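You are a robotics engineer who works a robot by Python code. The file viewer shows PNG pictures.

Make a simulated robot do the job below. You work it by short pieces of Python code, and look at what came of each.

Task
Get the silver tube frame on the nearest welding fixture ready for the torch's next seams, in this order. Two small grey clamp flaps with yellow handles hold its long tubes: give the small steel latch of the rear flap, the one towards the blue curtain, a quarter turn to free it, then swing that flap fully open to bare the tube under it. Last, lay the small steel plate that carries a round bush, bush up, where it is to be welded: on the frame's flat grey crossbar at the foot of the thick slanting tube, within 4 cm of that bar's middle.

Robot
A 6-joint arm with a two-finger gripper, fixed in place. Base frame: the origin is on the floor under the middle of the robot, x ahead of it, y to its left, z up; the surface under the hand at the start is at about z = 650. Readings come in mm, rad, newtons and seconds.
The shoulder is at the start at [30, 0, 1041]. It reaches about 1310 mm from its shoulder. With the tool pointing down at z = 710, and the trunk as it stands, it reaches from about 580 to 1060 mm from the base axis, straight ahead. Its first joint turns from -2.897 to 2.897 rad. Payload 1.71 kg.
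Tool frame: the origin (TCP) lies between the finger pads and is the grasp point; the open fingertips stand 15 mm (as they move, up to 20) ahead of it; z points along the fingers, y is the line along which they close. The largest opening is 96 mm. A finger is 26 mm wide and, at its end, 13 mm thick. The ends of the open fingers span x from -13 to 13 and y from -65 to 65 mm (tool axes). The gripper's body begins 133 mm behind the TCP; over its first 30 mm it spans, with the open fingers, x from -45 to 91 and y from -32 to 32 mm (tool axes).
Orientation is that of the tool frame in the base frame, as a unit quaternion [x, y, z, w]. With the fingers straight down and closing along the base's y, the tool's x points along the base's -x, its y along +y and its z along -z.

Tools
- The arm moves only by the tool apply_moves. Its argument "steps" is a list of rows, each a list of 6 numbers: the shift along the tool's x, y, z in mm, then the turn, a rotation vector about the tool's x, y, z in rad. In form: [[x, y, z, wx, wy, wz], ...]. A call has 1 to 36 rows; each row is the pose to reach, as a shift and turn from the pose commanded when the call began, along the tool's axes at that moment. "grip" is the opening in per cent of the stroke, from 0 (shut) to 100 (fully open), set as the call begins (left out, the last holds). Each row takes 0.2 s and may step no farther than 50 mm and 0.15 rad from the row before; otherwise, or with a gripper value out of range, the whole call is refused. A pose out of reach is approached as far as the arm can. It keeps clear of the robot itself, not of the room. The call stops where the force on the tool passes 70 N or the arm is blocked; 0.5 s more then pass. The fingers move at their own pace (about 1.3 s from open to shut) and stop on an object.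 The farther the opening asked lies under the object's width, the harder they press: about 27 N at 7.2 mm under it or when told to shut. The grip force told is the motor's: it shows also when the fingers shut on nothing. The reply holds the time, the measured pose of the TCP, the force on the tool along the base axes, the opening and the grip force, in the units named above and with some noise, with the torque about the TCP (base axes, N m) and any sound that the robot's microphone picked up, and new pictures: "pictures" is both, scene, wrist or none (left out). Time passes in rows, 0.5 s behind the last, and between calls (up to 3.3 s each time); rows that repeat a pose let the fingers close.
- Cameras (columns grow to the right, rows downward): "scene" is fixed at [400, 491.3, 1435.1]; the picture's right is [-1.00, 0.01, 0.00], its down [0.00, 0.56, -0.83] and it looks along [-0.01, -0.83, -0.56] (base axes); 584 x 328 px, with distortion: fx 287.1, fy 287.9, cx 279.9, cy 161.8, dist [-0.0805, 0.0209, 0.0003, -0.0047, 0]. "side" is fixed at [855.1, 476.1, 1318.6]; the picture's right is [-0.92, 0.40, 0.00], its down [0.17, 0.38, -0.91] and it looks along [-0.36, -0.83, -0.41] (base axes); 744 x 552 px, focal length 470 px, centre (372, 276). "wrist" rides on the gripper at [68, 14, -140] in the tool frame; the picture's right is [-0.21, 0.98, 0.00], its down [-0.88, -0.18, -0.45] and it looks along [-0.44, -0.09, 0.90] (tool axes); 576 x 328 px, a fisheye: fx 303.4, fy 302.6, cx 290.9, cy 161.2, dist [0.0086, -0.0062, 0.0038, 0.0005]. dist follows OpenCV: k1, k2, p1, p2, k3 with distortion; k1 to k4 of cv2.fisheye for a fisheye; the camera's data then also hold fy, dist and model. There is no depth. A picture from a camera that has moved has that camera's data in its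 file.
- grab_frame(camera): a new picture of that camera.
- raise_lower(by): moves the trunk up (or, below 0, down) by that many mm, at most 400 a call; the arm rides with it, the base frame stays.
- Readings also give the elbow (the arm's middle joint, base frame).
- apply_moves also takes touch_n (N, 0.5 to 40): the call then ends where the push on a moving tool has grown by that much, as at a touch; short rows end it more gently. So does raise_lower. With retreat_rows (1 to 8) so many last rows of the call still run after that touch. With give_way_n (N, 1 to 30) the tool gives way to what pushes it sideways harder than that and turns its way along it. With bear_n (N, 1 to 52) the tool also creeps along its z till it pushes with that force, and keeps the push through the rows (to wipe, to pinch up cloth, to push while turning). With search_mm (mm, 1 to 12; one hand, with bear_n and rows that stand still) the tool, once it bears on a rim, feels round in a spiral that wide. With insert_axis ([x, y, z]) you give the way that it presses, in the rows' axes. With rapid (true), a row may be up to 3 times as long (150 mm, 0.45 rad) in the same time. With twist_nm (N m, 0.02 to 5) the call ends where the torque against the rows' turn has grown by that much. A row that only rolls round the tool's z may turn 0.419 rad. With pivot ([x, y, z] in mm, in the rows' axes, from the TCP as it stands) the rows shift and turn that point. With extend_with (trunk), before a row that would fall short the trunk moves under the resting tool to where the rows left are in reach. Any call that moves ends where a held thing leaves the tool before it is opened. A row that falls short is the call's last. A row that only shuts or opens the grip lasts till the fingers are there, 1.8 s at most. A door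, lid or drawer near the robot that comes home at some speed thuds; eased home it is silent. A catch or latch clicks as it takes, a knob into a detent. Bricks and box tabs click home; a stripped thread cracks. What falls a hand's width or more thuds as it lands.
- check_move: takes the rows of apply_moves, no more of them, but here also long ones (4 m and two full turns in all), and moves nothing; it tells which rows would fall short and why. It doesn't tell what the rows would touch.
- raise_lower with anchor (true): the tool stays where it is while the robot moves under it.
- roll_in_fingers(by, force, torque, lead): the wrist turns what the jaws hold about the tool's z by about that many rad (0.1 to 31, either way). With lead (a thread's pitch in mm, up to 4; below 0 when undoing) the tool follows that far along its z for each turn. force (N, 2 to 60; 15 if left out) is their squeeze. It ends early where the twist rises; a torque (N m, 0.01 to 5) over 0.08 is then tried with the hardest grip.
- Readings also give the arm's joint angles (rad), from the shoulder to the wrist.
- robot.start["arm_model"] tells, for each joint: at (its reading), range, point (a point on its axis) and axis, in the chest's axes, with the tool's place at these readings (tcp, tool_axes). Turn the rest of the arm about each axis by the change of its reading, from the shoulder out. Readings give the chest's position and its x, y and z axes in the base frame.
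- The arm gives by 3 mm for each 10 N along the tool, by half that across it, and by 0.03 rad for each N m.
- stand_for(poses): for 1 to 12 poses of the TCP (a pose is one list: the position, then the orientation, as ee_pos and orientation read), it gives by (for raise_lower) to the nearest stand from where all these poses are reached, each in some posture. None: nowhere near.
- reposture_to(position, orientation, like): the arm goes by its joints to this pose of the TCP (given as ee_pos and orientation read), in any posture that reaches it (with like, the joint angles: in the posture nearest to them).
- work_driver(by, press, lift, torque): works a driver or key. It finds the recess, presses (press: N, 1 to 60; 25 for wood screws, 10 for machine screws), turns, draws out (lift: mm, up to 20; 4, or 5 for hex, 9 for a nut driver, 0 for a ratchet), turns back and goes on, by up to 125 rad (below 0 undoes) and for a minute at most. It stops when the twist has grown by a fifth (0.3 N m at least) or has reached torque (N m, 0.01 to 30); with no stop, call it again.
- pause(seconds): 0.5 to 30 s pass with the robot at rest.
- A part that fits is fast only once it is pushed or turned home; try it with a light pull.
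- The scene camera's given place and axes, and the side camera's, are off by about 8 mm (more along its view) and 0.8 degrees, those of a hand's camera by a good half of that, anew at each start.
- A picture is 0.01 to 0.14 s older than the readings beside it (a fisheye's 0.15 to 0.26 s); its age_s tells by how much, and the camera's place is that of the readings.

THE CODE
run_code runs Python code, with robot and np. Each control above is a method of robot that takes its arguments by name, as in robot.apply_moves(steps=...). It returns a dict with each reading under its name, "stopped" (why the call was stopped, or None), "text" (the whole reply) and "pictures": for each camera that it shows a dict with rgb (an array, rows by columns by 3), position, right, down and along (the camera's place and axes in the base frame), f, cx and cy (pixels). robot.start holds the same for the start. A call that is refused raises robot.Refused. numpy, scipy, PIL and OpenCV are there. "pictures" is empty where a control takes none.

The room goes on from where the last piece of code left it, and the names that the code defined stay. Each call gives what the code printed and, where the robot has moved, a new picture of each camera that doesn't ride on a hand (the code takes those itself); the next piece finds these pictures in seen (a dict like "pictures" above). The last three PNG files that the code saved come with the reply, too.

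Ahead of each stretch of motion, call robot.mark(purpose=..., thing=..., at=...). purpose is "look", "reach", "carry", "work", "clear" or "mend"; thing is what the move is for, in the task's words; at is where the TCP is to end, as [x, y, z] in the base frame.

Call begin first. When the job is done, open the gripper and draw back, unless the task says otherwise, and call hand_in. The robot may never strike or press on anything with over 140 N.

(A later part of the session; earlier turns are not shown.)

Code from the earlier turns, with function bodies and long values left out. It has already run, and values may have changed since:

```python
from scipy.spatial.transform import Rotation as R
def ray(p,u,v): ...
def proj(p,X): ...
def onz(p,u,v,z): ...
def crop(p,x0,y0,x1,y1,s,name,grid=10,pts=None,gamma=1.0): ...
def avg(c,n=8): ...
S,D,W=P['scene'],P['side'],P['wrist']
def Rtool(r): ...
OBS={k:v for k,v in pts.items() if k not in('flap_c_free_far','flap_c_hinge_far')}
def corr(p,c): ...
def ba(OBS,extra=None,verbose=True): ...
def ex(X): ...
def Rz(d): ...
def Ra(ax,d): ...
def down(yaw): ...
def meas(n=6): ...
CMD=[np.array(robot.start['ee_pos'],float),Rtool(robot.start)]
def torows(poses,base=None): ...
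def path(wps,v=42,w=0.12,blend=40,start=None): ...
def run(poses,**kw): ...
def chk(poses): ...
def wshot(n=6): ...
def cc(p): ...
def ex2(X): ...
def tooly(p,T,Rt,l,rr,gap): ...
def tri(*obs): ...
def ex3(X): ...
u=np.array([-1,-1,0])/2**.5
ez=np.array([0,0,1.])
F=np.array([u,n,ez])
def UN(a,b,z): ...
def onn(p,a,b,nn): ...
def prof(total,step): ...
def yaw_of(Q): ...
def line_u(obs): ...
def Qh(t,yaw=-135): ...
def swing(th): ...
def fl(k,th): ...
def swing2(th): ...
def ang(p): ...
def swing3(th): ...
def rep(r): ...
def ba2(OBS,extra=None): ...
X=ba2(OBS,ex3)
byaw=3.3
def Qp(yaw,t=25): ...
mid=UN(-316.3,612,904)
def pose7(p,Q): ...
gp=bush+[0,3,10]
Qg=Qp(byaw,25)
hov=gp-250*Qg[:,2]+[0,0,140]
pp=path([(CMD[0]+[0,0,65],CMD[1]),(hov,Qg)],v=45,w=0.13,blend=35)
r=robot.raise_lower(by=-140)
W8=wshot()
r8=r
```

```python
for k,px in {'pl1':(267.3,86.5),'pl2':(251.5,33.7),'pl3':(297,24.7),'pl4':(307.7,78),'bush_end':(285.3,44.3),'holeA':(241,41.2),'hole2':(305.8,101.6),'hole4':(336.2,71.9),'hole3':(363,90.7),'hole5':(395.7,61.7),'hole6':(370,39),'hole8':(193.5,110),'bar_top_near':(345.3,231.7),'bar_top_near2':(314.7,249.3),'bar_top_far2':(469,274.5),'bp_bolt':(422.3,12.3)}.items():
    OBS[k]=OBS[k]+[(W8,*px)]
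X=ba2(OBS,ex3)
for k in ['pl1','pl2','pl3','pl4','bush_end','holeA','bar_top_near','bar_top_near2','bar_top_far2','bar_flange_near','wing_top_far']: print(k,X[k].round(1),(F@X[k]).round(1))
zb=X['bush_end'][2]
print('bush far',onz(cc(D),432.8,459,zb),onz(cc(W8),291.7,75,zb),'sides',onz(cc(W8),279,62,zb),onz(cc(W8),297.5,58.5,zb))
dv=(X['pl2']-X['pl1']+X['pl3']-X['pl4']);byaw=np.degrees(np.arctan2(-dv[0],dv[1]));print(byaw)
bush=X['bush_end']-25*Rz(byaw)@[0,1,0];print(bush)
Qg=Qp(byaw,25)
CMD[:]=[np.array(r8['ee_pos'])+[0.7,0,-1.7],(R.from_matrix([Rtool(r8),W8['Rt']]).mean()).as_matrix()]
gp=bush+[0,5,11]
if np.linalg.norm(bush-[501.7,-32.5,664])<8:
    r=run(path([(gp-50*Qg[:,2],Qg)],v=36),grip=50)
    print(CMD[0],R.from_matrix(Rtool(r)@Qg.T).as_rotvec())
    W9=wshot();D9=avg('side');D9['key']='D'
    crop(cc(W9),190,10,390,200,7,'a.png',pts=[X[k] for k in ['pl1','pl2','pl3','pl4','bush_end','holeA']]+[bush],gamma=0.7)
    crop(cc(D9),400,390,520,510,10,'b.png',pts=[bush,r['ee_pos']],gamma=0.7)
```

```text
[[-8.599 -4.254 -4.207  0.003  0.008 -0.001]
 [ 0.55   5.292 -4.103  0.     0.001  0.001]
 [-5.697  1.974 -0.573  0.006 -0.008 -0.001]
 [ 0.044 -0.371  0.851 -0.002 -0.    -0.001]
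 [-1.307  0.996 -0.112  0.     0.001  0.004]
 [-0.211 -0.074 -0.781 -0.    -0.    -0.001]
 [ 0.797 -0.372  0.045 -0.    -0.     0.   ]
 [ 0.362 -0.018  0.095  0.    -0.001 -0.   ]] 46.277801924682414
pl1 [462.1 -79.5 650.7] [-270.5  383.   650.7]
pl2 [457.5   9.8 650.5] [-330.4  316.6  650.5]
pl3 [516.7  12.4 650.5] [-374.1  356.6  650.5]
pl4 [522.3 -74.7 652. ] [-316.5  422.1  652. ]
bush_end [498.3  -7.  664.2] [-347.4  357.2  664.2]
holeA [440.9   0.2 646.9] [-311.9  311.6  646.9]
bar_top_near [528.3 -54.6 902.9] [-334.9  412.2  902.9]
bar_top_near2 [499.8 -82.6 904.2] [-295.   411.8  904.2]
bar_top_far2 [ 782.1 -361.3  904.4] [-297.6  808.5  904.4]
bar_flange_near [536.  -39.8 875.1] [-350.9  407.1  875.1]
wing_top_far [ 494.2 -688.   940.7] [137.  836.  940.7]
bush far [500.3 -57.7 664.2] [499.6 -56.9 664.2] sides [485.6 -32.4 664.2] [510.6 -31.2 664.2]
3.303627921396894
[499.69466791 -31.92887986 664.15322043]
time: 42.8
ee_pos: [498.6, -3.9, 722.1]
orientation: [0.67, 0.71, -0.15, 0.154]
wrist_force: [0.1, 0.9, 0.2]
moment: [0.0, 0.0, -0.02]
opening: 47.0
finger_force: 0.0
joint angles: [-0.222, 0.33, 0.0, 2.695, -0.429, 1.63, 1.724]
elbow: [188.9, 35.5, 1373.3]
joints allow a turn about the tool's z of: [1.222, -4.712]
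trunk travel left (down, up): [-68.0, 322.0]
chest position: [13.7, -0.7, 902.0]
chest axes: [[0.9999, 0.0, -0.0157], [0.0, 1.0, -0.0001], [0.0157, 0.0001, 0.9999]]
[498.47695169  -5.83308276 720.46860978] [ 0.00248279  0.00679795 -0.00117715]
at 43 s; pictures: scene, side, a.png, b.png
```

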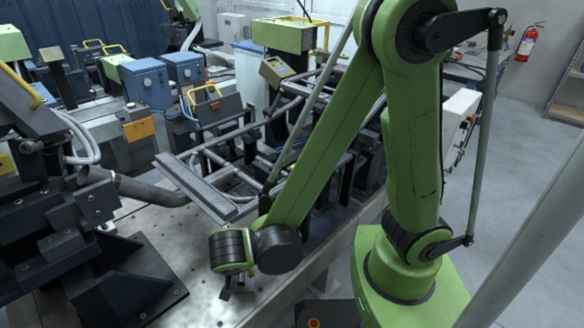

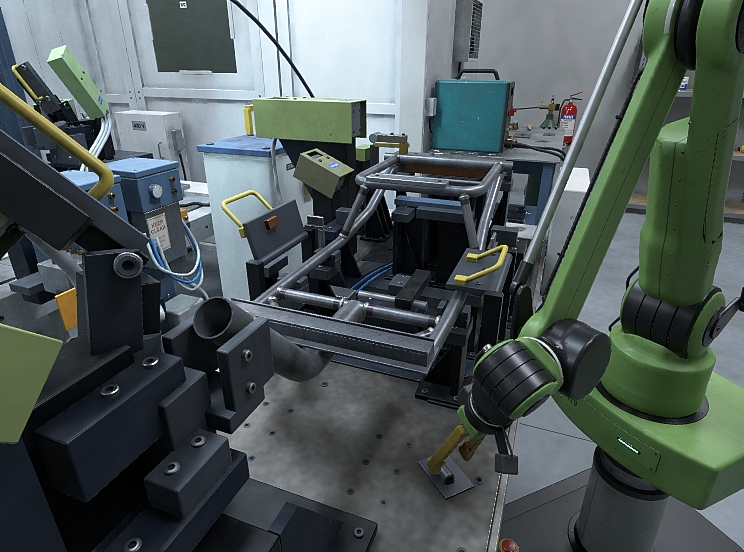

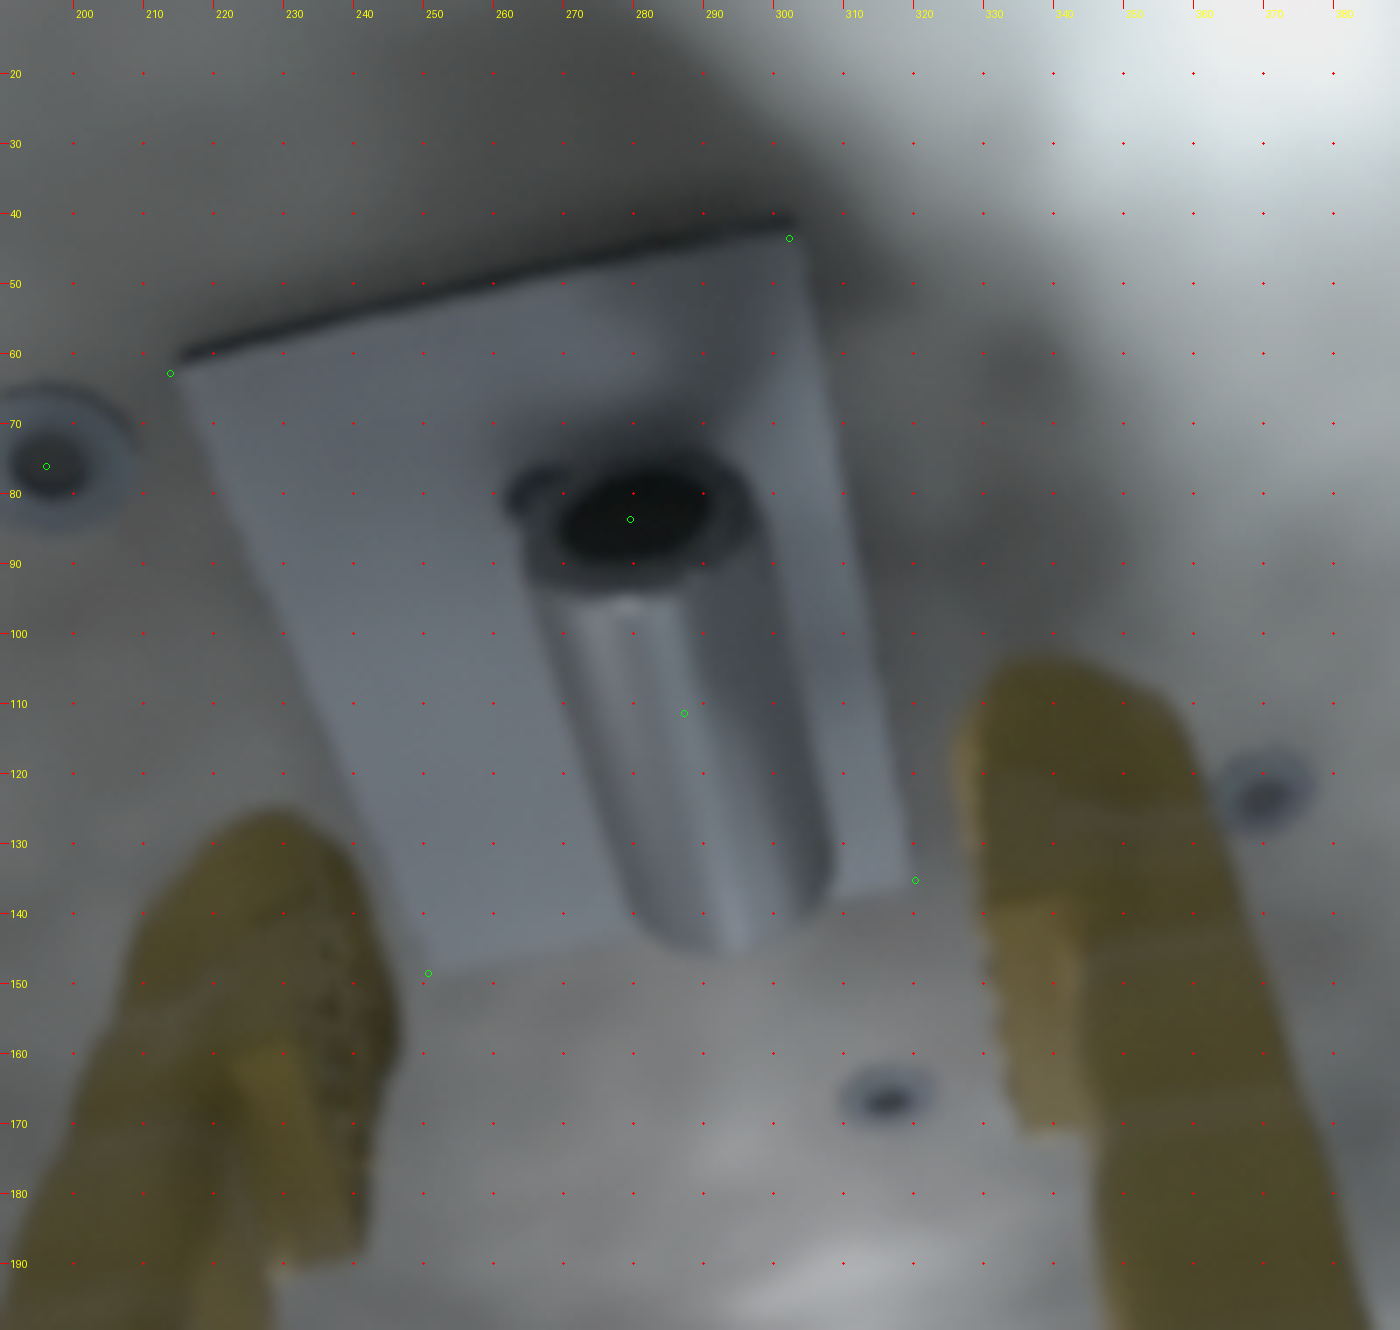

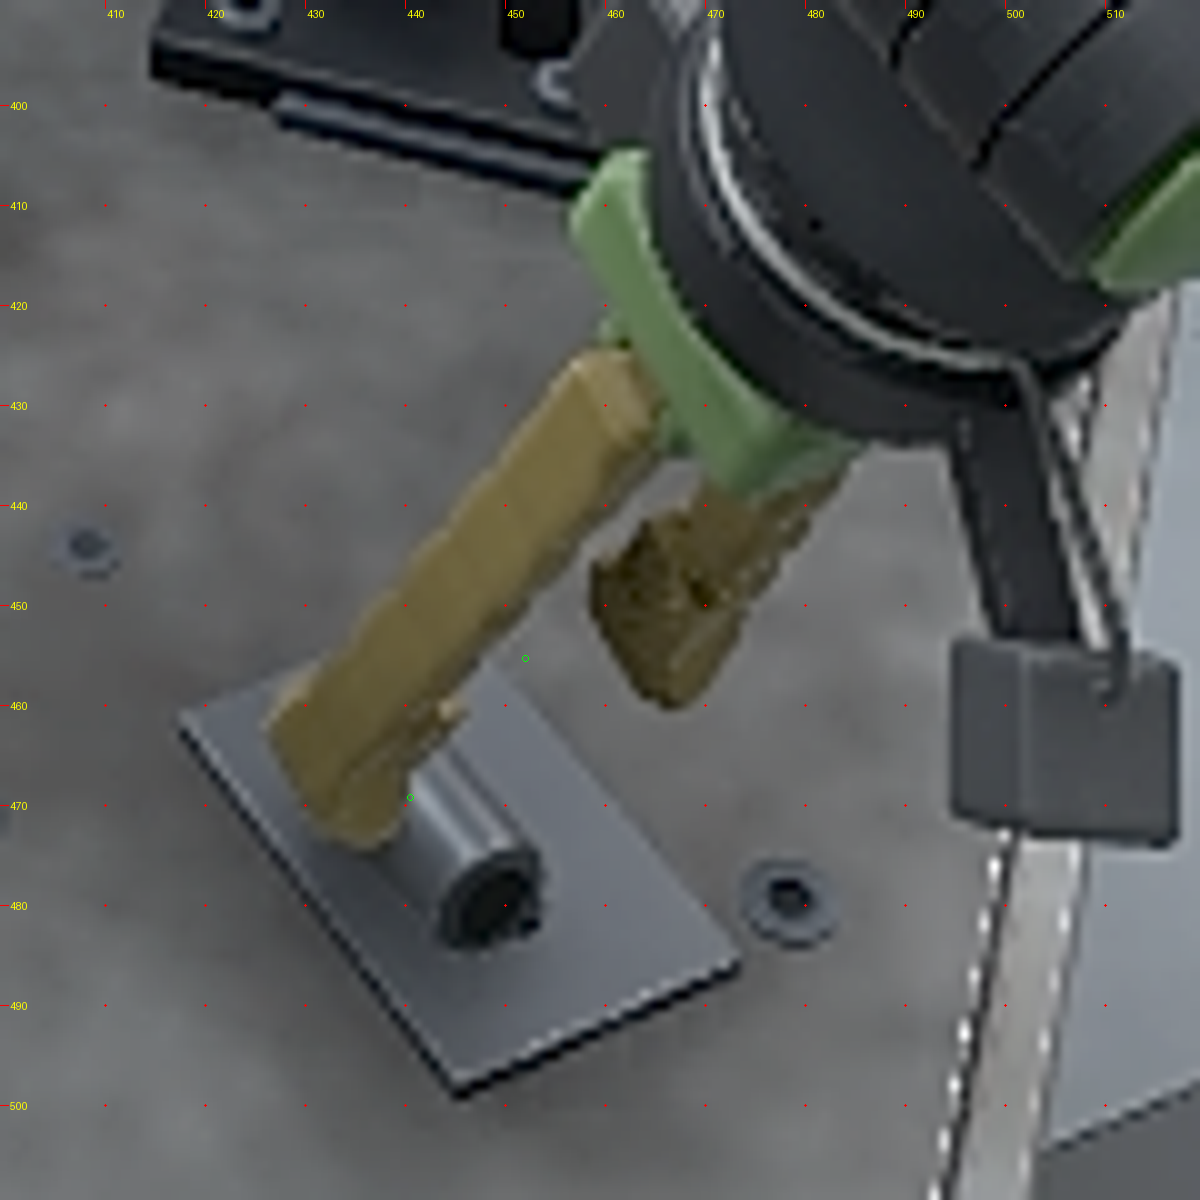

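```python
gp=np.array([bush[0]+0.2,bush[1]+3.4,673.6])
robot.mark(purpose="reach",thing="small steel plate with the round bush",at=list(map(float,gp)))
r=run(path([(gp,Qg)],v=17))
if np.linalg.norm(r['wrist_force'])<8:
    r=run([tuple(CMD)],grip=0)
rg=r
W10=wshot();D10=avg('side');D10['key']='D'
crop(cc(W10),170,20,390,220,6,'a.png',pts=[X[k] for k in ['pl1','pl2','pl3','pl4','bush_end','holeA']]+[bush],gamma=0.7)
crop(cc(D10),400,410,520,520,10,'b.png',pts=[bush,r['ee_pos']],gamma=0.7)
```

```text
time: 44.4
ee_pos: [499.7, -26.6, 676.9]
orientation: [0.67, 0.71, -0.15, 0.154]
wrist_force: [1.4, 0.3, 3.1]
moment: [0.0, 0.11, -0.06]
opening: 47.0
finger_force: 0.1
joint angles: [-0.171, 0.45, 0.0, 2.831, -0.431, 1.611, 1.679]
elbow: [246.4, 35.9, 1350.5]
joints allow a turn about the tool's z of: [1.222, -4.538]
trunk travel left (down, up): [-68.0, 322.0]
chest position: [13.6, -0.7, 902.1]
chest axes: [[0.9999, 0.0, -0.0156], [0.0, 1.0, 0.0], [0.0156, 0.0, 0.9999]]
time: 45.6
ee_pos: [500.8, -27.9, 676.6]
orientation: [0.671, 0.709, -0.148, 0.157]
wrist_force: [-1.7, 0.4, 5.5]
mean force: [0.14, 0.26, 5.41]
moment: [-0.03, 0.03, -0.03]
opening: 23.9
finger_force: 26.7
joint angles: [-0.173, 0.449, 0.0, 2.831, -0.435, 1.606, 1.682]
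elbow: [243.7, 37.9, 1352.1]
joints allow a turn about the tool's z of: [1.222, -4.538]
trunk travel left (down, up): [-68.0, 322.0]
chest position: [13.5, -0.7, 902.0]
chest axes: [[0.9999, 0.0, -0.0155], [0.0, 1.0, -0.0001], [0.0155, 0.0001, 0.9999]]
at 46 s; pictures: scene, side, a.png, b.png
```

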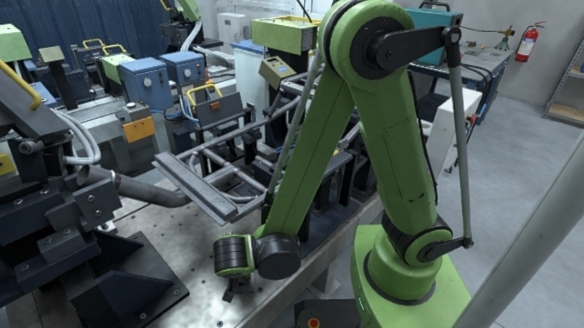

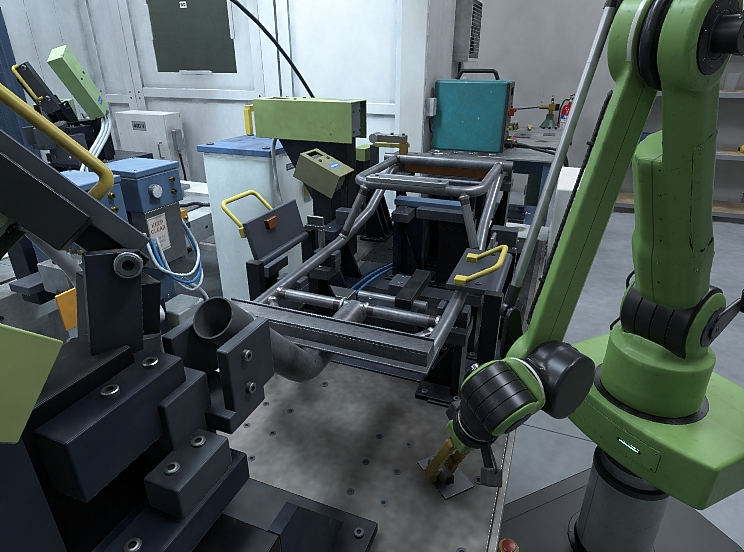

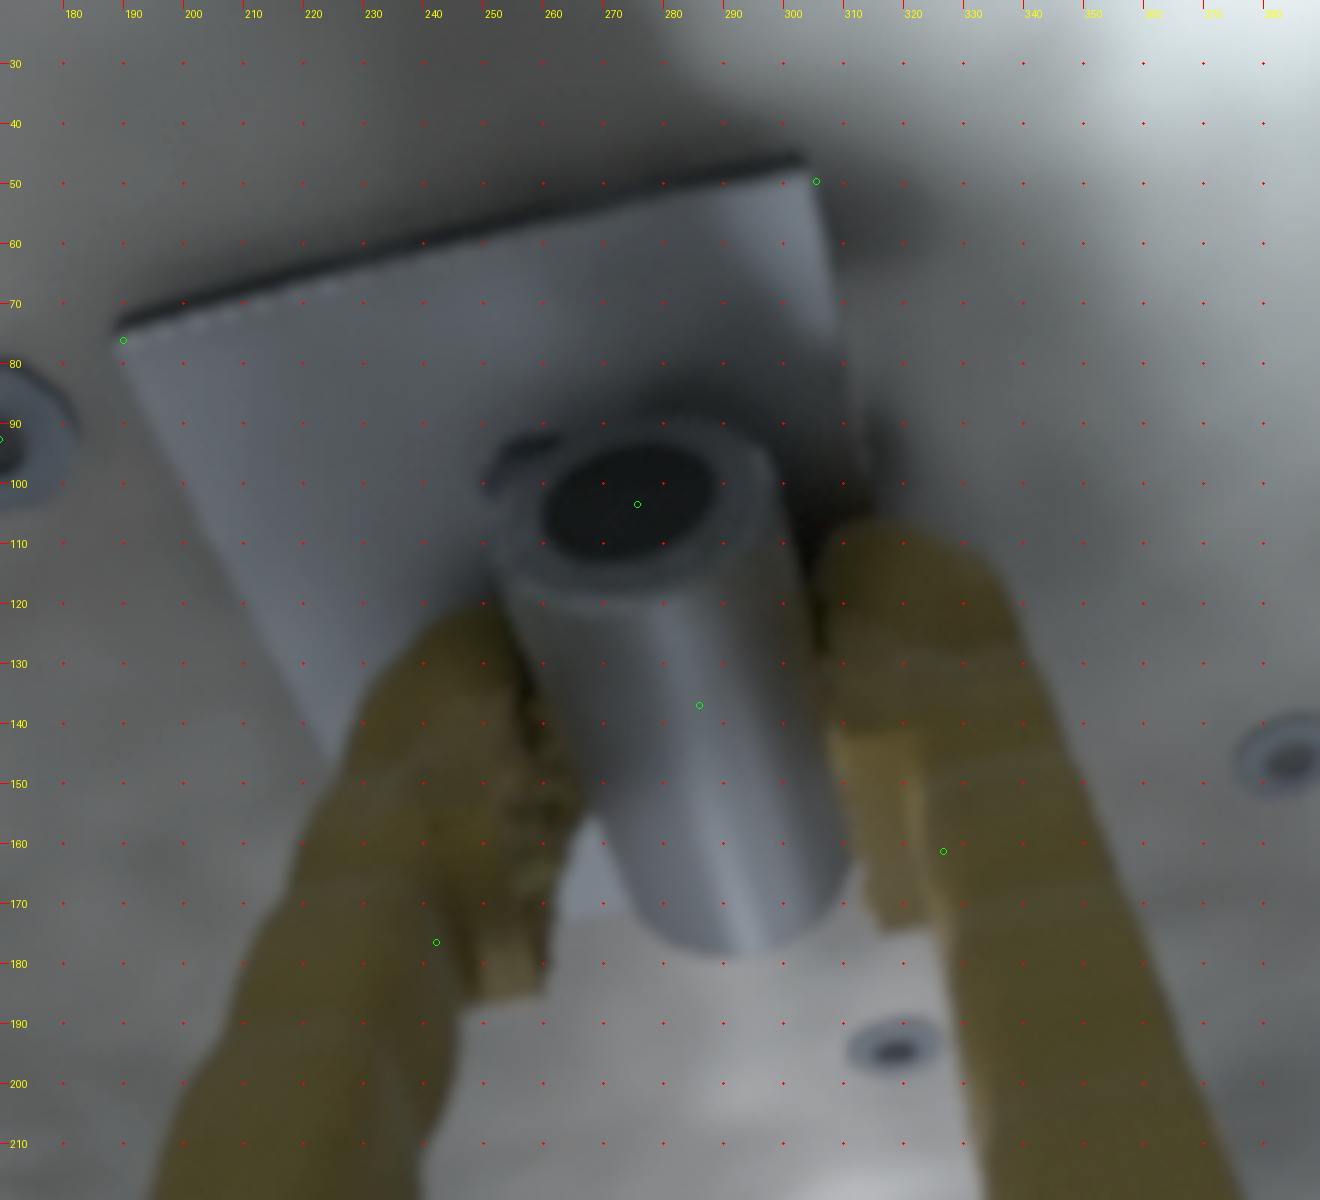

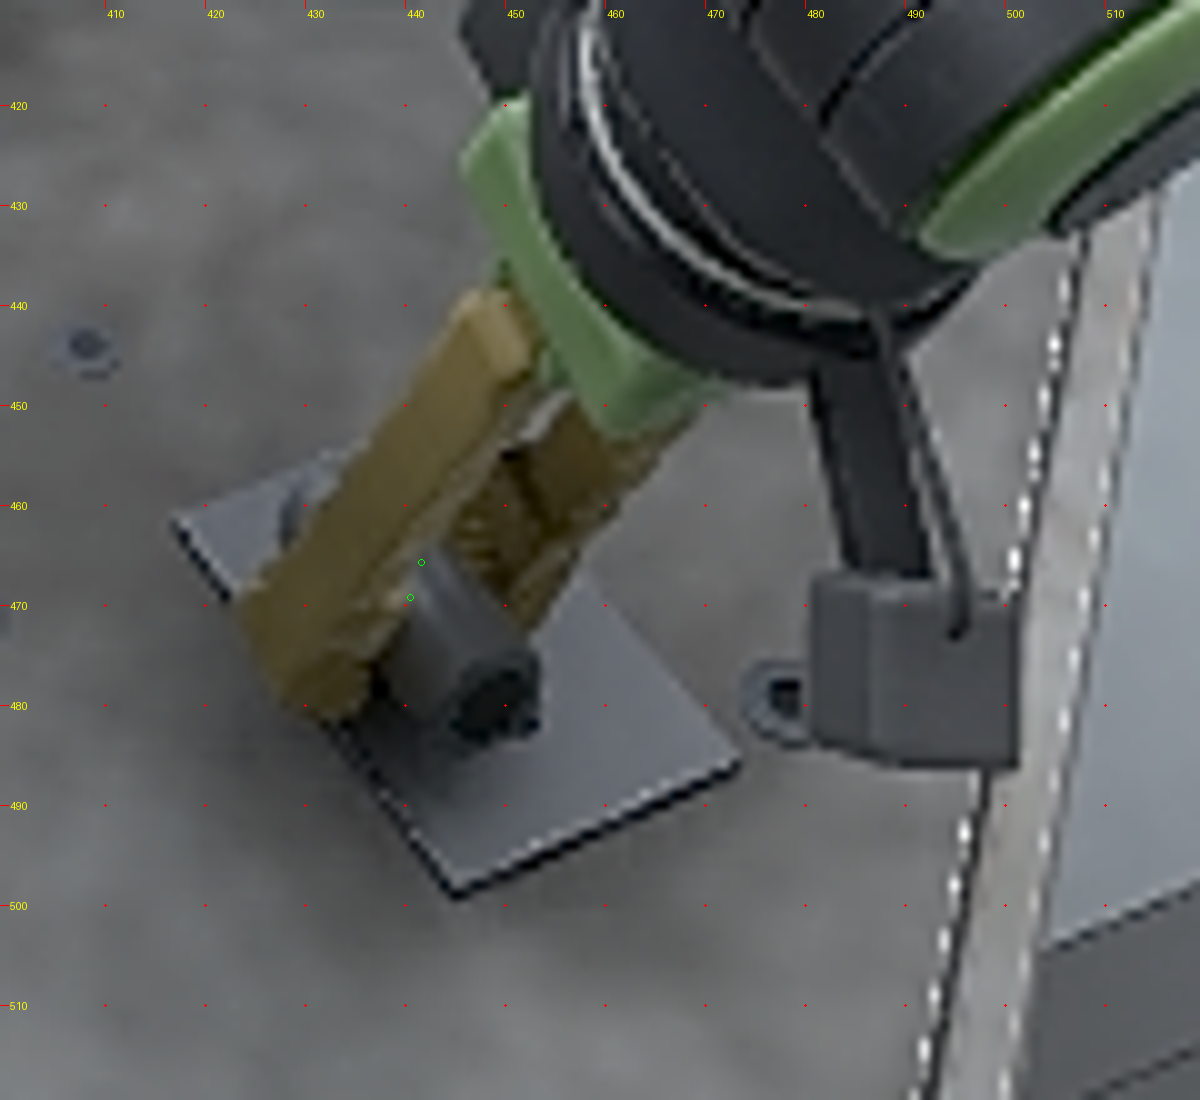

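```python
Tg=np.array([500.4,-27.5,676.6]);pc=np.mean([X[k] for k in ['pl1','pl2','pl3','pl4']],0)+[0.3,0,0]
off=Rz(45-byaw)@(Tg-pc);off[2]=0
place=UN(-313,610.5,931)+off;Ql=Qp(45)
print(place)
pp=path([(gp+[-1,8,30],Qg),((496,52,840),Qg),((498,55,990),Qp(byaw+6)),(place+[-14,14,59],Ql),(place+[0,0,20],Ql)],v=38,blend=60)
print(len(pp));chk(pp)
loc=[Qg.T@(X[k]-[0,0,3]-Tg) for k in ['pl1','pl2','pl3','pl4']]
for p,Q in pp:
    c=np.array([F@(p+Q@l) for l in loc]);print(p.round(0),c[:,1].max().round(0),c[:,2].min().round(0))
ok=all((max((F@(p+Q@l))[1] for l in loc)<385) or p[2]<800 or p[2]>950 for p,Q in pp)
robot.mark(purpose="carry",thing="small steel plate with the round bush",at=list(map(float,place)))
if ok:
    r=run(pp)
    print(CMD[0],R.from_matrix(Rtool(r)@Ql.T).as_rotvec())
    W11=wshot();D11=avg('side');D11['key']='D'
    bp=[UN(a,b,904) for a in(-335,-296) for b in(412,500,560,610.5,660,720,809)]
    crop(cc(W11),0,0,576,328,3,'a.png',grid=20,pts=bp)
    crop(cc(D11),260,250,440,380,8,'b.png',pts=bp,gamma=0.8)
```

```text
[ 657.16126855 -199.29828159  931.        ]
19
every row is in reach
[500. -25. 686.] 420.0 656.0
[499. -16. 709.] 413.0 680.0
[498.   0. 743.] 401.0 713.0
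[497.  18. 776.] 388.0 747.0
[497.  35. 809.] 375.0 780.0
[496.  49. 844.] 365.0 815.0
[497.  53. 881.] 363.0 852.0
[497.  54. 918.] 363.0 889.0
[498.  54. 956.] 364.0 927.0
[507.  40. 987.] 381.0 957.0
[526.   8. 990.] 418.0 961.0
[546. -24. 990.] 455.0 961.0
[565. -56. 990.] 491.0 961.0
[585. -88. 990.] 527.0 961.0
[ 604. -120.  990.] 563.0 961.0
[ 623. -152.  990.] 598.0 961.0
[ 643. -182.  981.] 632.0 951.0
[ 653. -195.  962.] 649.0 933.0
[ 657. -199.  951.] 655.0 922.0
time: 50.0
ee_pos: [659.8, -198.8, 951.4]
orientation: [0.376, 0.902, -0.084, 0.197]
wrist_force: [-0.1, 1.2, -3.0]
moment: [0.05, 0.0, -0.01]
opening: 23.9
finger_force: 27.1
joint angles: [0.227, 0.08, 0.0, 2.044, -0.241, 1.194, 0.611]
elbow: [69.0, -9.2, 1398.7]
joints allow a turn about the tool's z of: [2.269, -3.491]
trunk travel left (down, up): [-68.0, 322.0]
chest position: [13.8, -0.9, 902.0]
chest axes: [[0.9999, 0.0, -0.0158], [0.0, 1.0, 0.0001], [0.0158, -0.0001, 0.9999]]
[ 657.16126855 -199.29828159  951.        ] [ 0.00105816  0.00583308 -0.00524988]
at 50 s; pictures: scene, side, a.png, b.png
```

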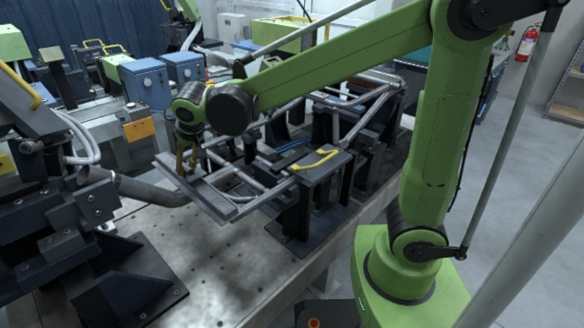

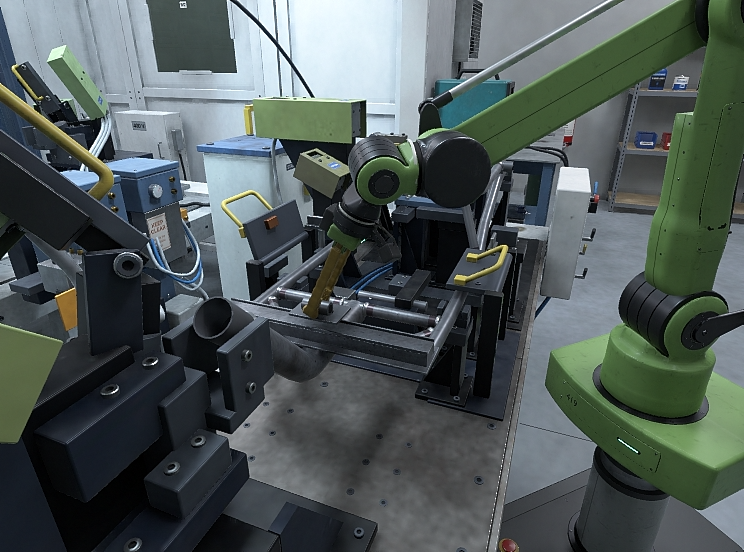

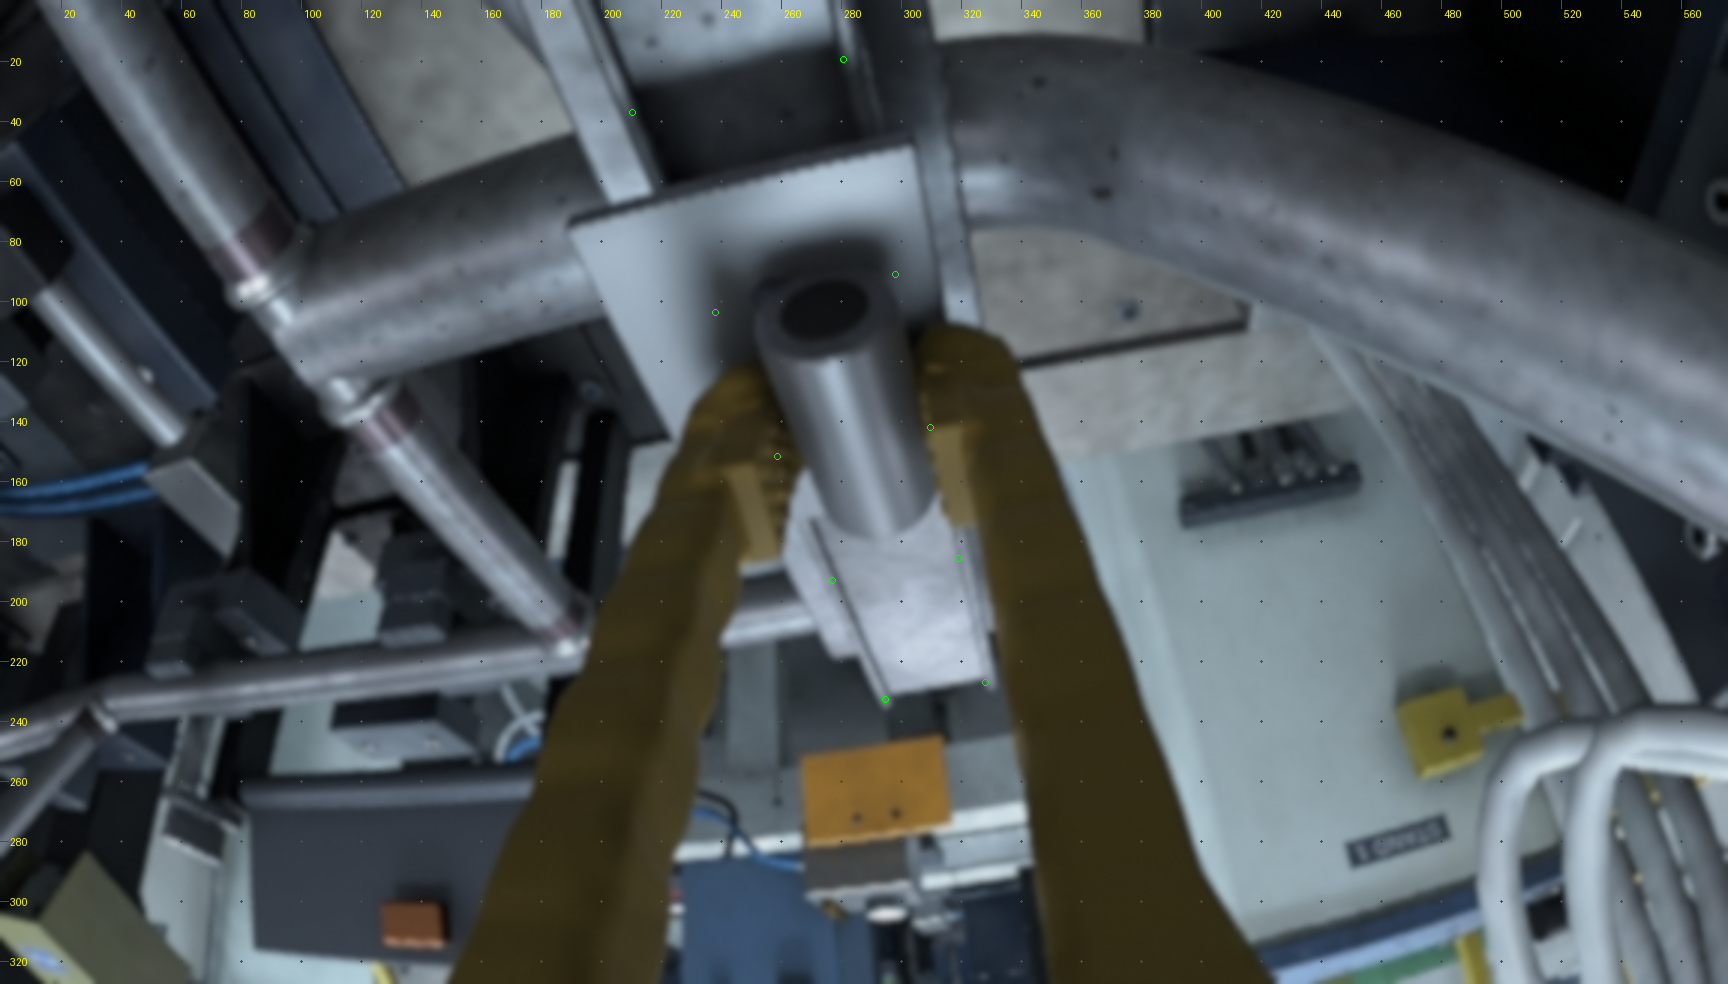

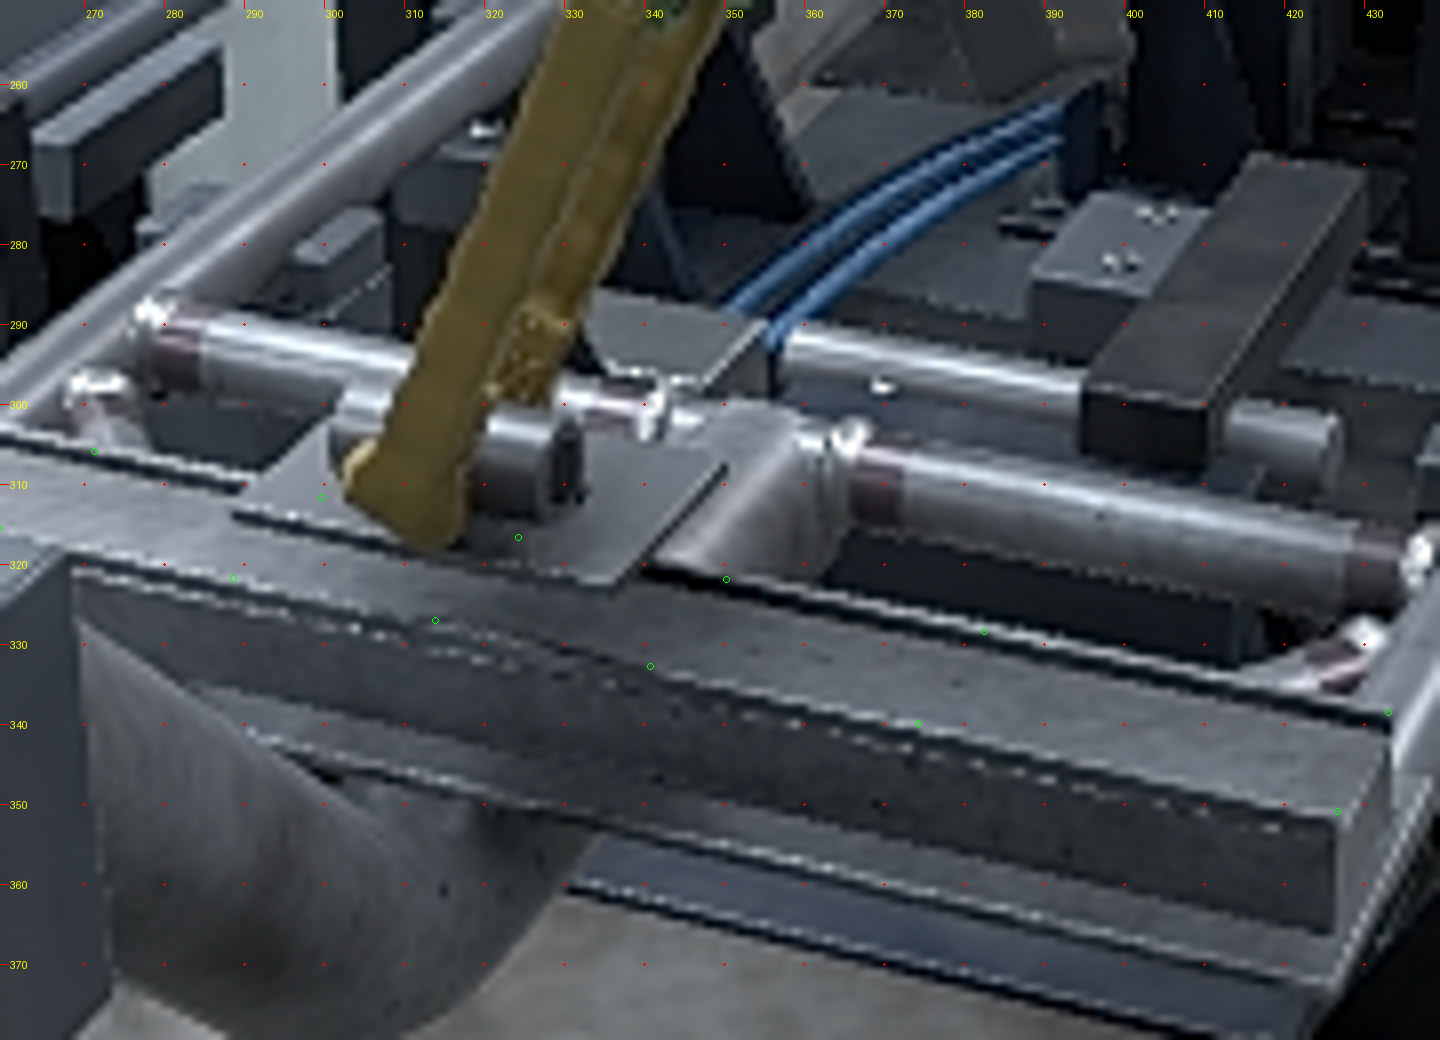

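```python
w=cc(W11);zt=951.4-25.3
c1,c2=F@onz(w,189,75.5,zt),F@onz(w,304,48,zt)
l1,l2=F@onz(w,209.5,37,904),F@onz(w,280.5,18,904)
print(c1,c2,l1,l2)
du=((l1[0]+l2[0])/2+2.5)-(c1[0]+c2[0])/2;print(du)
du=float(np.clip(du,-4,4))
p0=CMD[0].copy()
pp=[(p0+u*du*min(1,s/9)-ez*s,Ql) for s in (3,7,11,14,16,18,19.5,21,22.5,24,25.5,27)]
robot.mark(purpose="carry",thing="small steel plate with the round bush",at=list(map(float,place+u*du)))
r=run(pp,touch_n=5)
W12=wshot();D12=avg('side');D12['key']='D'
crop(cc(W12),140,0,400,250,5,'a.png',grid=20,pts=bp)
crop(cc(D12),270,280,380,360,13,'b.png',gamma=0.7)
```

```text
[-284.39834739  567.38248122  926.1       ] [-343.58318498  567.59461326  926.1       ] [-295.57063454  559.88714934  904.        ] [-335.0979036   559.25075324  904.        ]
1.1564971157455943
time: 52.0
ee_pos: [657.4, -199.9, 933.7]
orientation: [0.372, 0.903, -0.082, 0.197]
wrist_force: [-0.3, 0.3, -1.8]
moment: [0.04, -0.03, -0.02]
opening: 23.9
finger_force: 26.7
joint angles: [0.23, 0.096, 0.0, 2.084, -0.236, 1.192, 0.599]
elbow: [75.8, -7.9, 1397.9]
joints allow a turn about the tool's z of: [2.269, -3.491]
trunk travel left (down, up): [-69.0, 321.0]
chest position: [13.7, -0.8, 902.0]
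chest axes: [[0.9999, 0.0, -0.0157], [0.0, 1.0, 0.0], [0.0157, 0.0, 0.9999]]
stopped in row 8: the force on the tool changed by as much as was asked; the commanded pose now lies on the row's line, as far along as the tool got
at 52 s; pictures: scene, side, a.png, b.png
```

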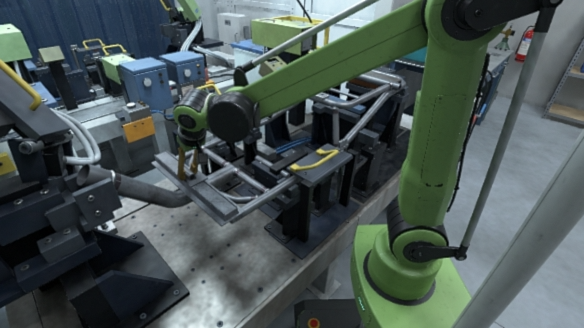

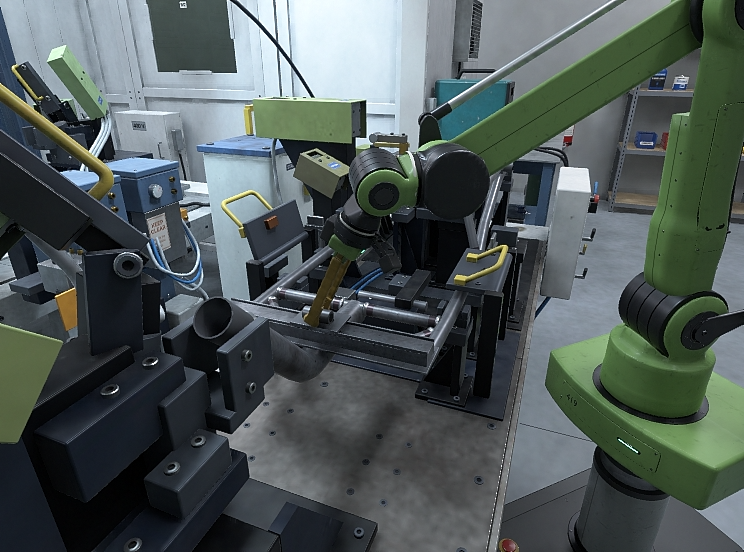

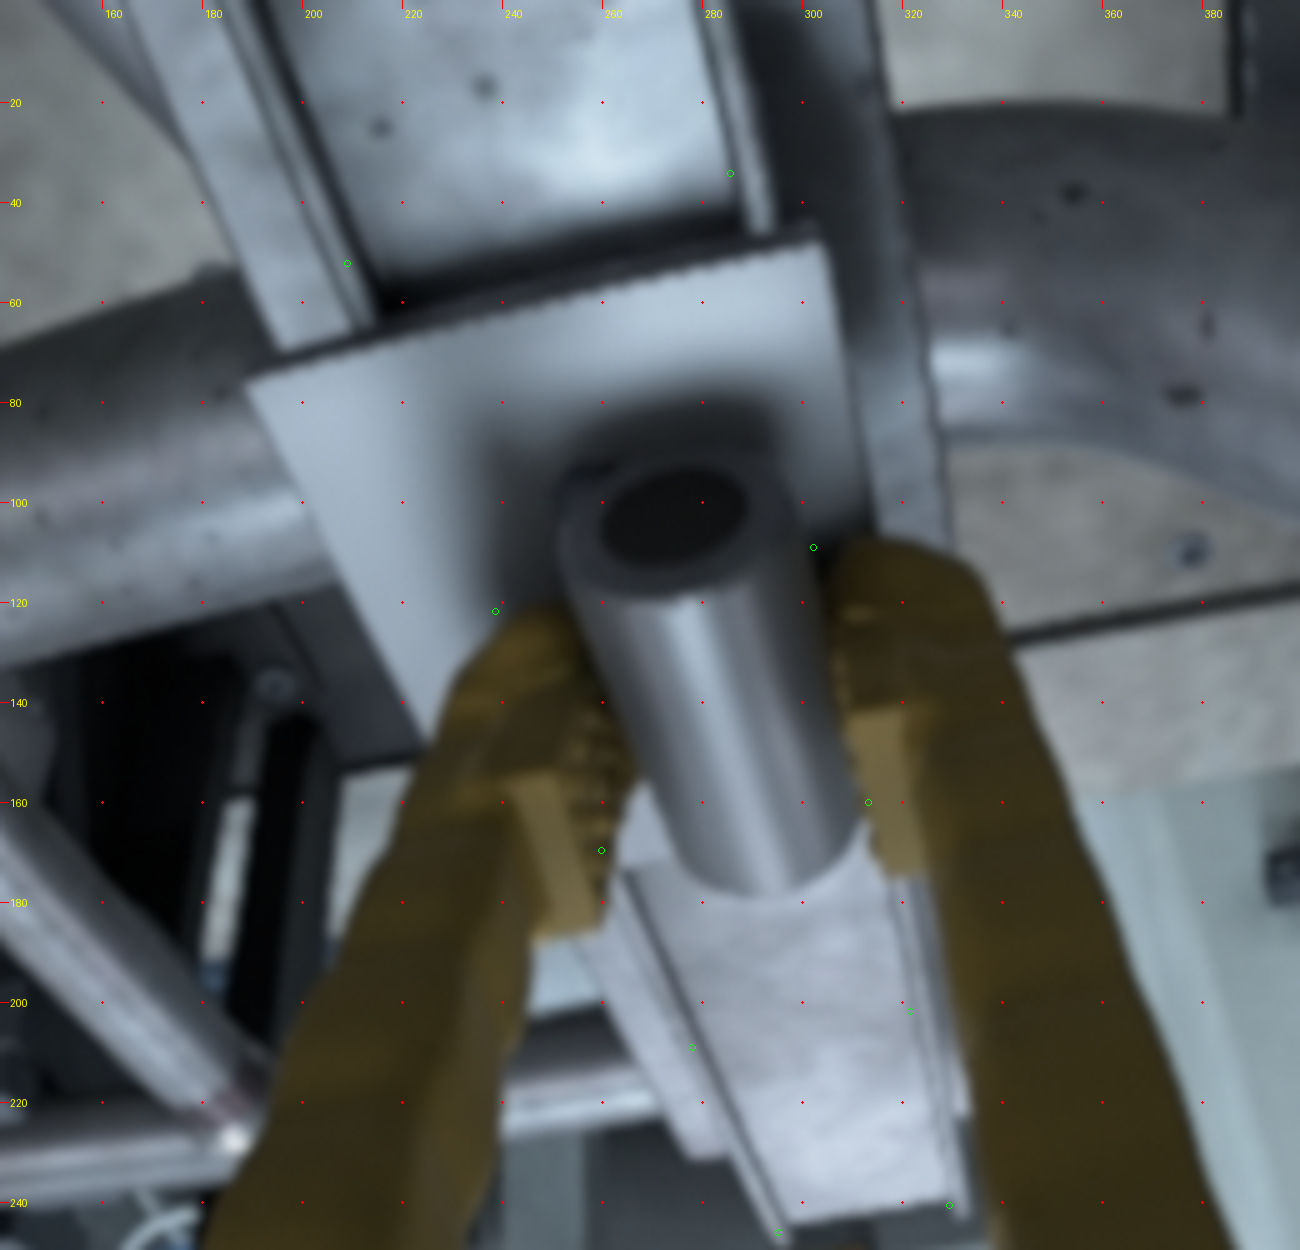

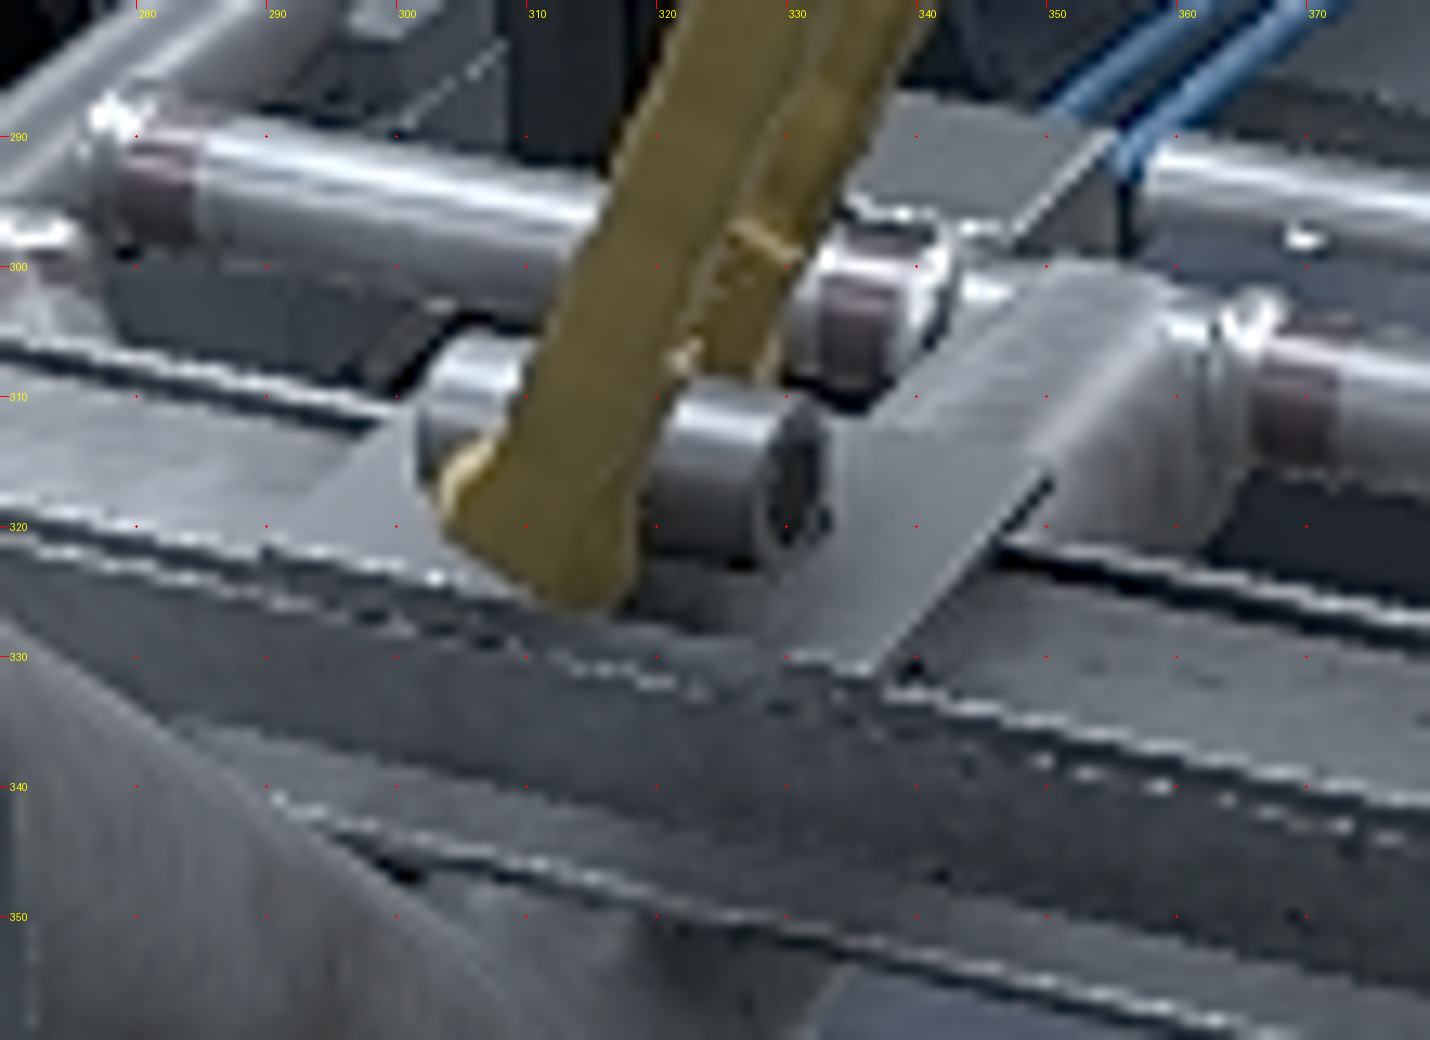

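```python
end=CMD[0]-160*CMD[1][:,2]
robot.mark(purpose="clear",thing="small steel plate with the round bush",at=list(map(float,end)))
r=run([tuple(CMD)],grip=50)
r=run(path([(end,CMD[1])],v=34),grip=100)
W13=wshot();D13=avg('side');D13['key']='D';S13=avg('scene');S13['key']='S'
crop(cc(W13),0,0,576,328,3,'a.png',grid=20,pts=bp)
crop(cc(D13),200,175,530,400,5,'b.png',grid=20,gamma=0.8,pts=[UN(-315.5,610.5,904)])
crop(cc(S13),140,70,350,240,7,'c.png',gamma=0.8,pts=[UN(-315.5,610.5,904)])
```

```text
time: 53.0
ee_pos: [657.5, -199.8, 933.4]
orientation: [0.372, 0.904, -0.081, 0.197]
wrist_force: [-0.3, 0.1, 0.0]
mean force: [-0.33, -0.24, -0.33]
moment: [-0.03, -0.03, 0.0]
opening: 47.7
finger_force: 0.0
joint angles: [0.229, 0.096, 0.0, 2.086, -0.236, 1.192, 0.599]
elbow: [78.4, -10.7, 1399.2]
joints allow a turn about the tool's z of: [2.269, -3.491]
trunk travel left (down, up): [-69.0, 321.0]
chest position: [13.6, -0.8, 902.0]
chest axes: [[0.9999, 0.0, -0.0156], [0.0, 1.0, 0.0], [0.0156, 0.0, 0.9999]]
time: 54.9
ee_pos: [609.4, -152.7, 1080.3]
orientation: [0.372, 0.903, -0.081, 0.199]
wrist_force: [0.6, -0.6, 0.1]
moment: [-0.04, 0.01, -0.02]
opening: 95.9
finger_force: 0.1
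joint angles: [0.159, -0.126, 0.0, 1.747, -0.262, 1.208, 0.674]
elbow: [-34.4, 10.9, 1395.9]
joints allow a turn about the tool's z of: [2.269, -3.665]
trunk travel left (down, up): [-69.0, 321.0]
chest position: [13.6, -0.8, 902.0]
chest axes: [[0.9999, 0.0, -0.0156], [0.0, 1.0, 0.0], [0.0156, 0.0, 0.9999]]
at 55 s; pictures: scene, side, a.png, b.png, c.png
```

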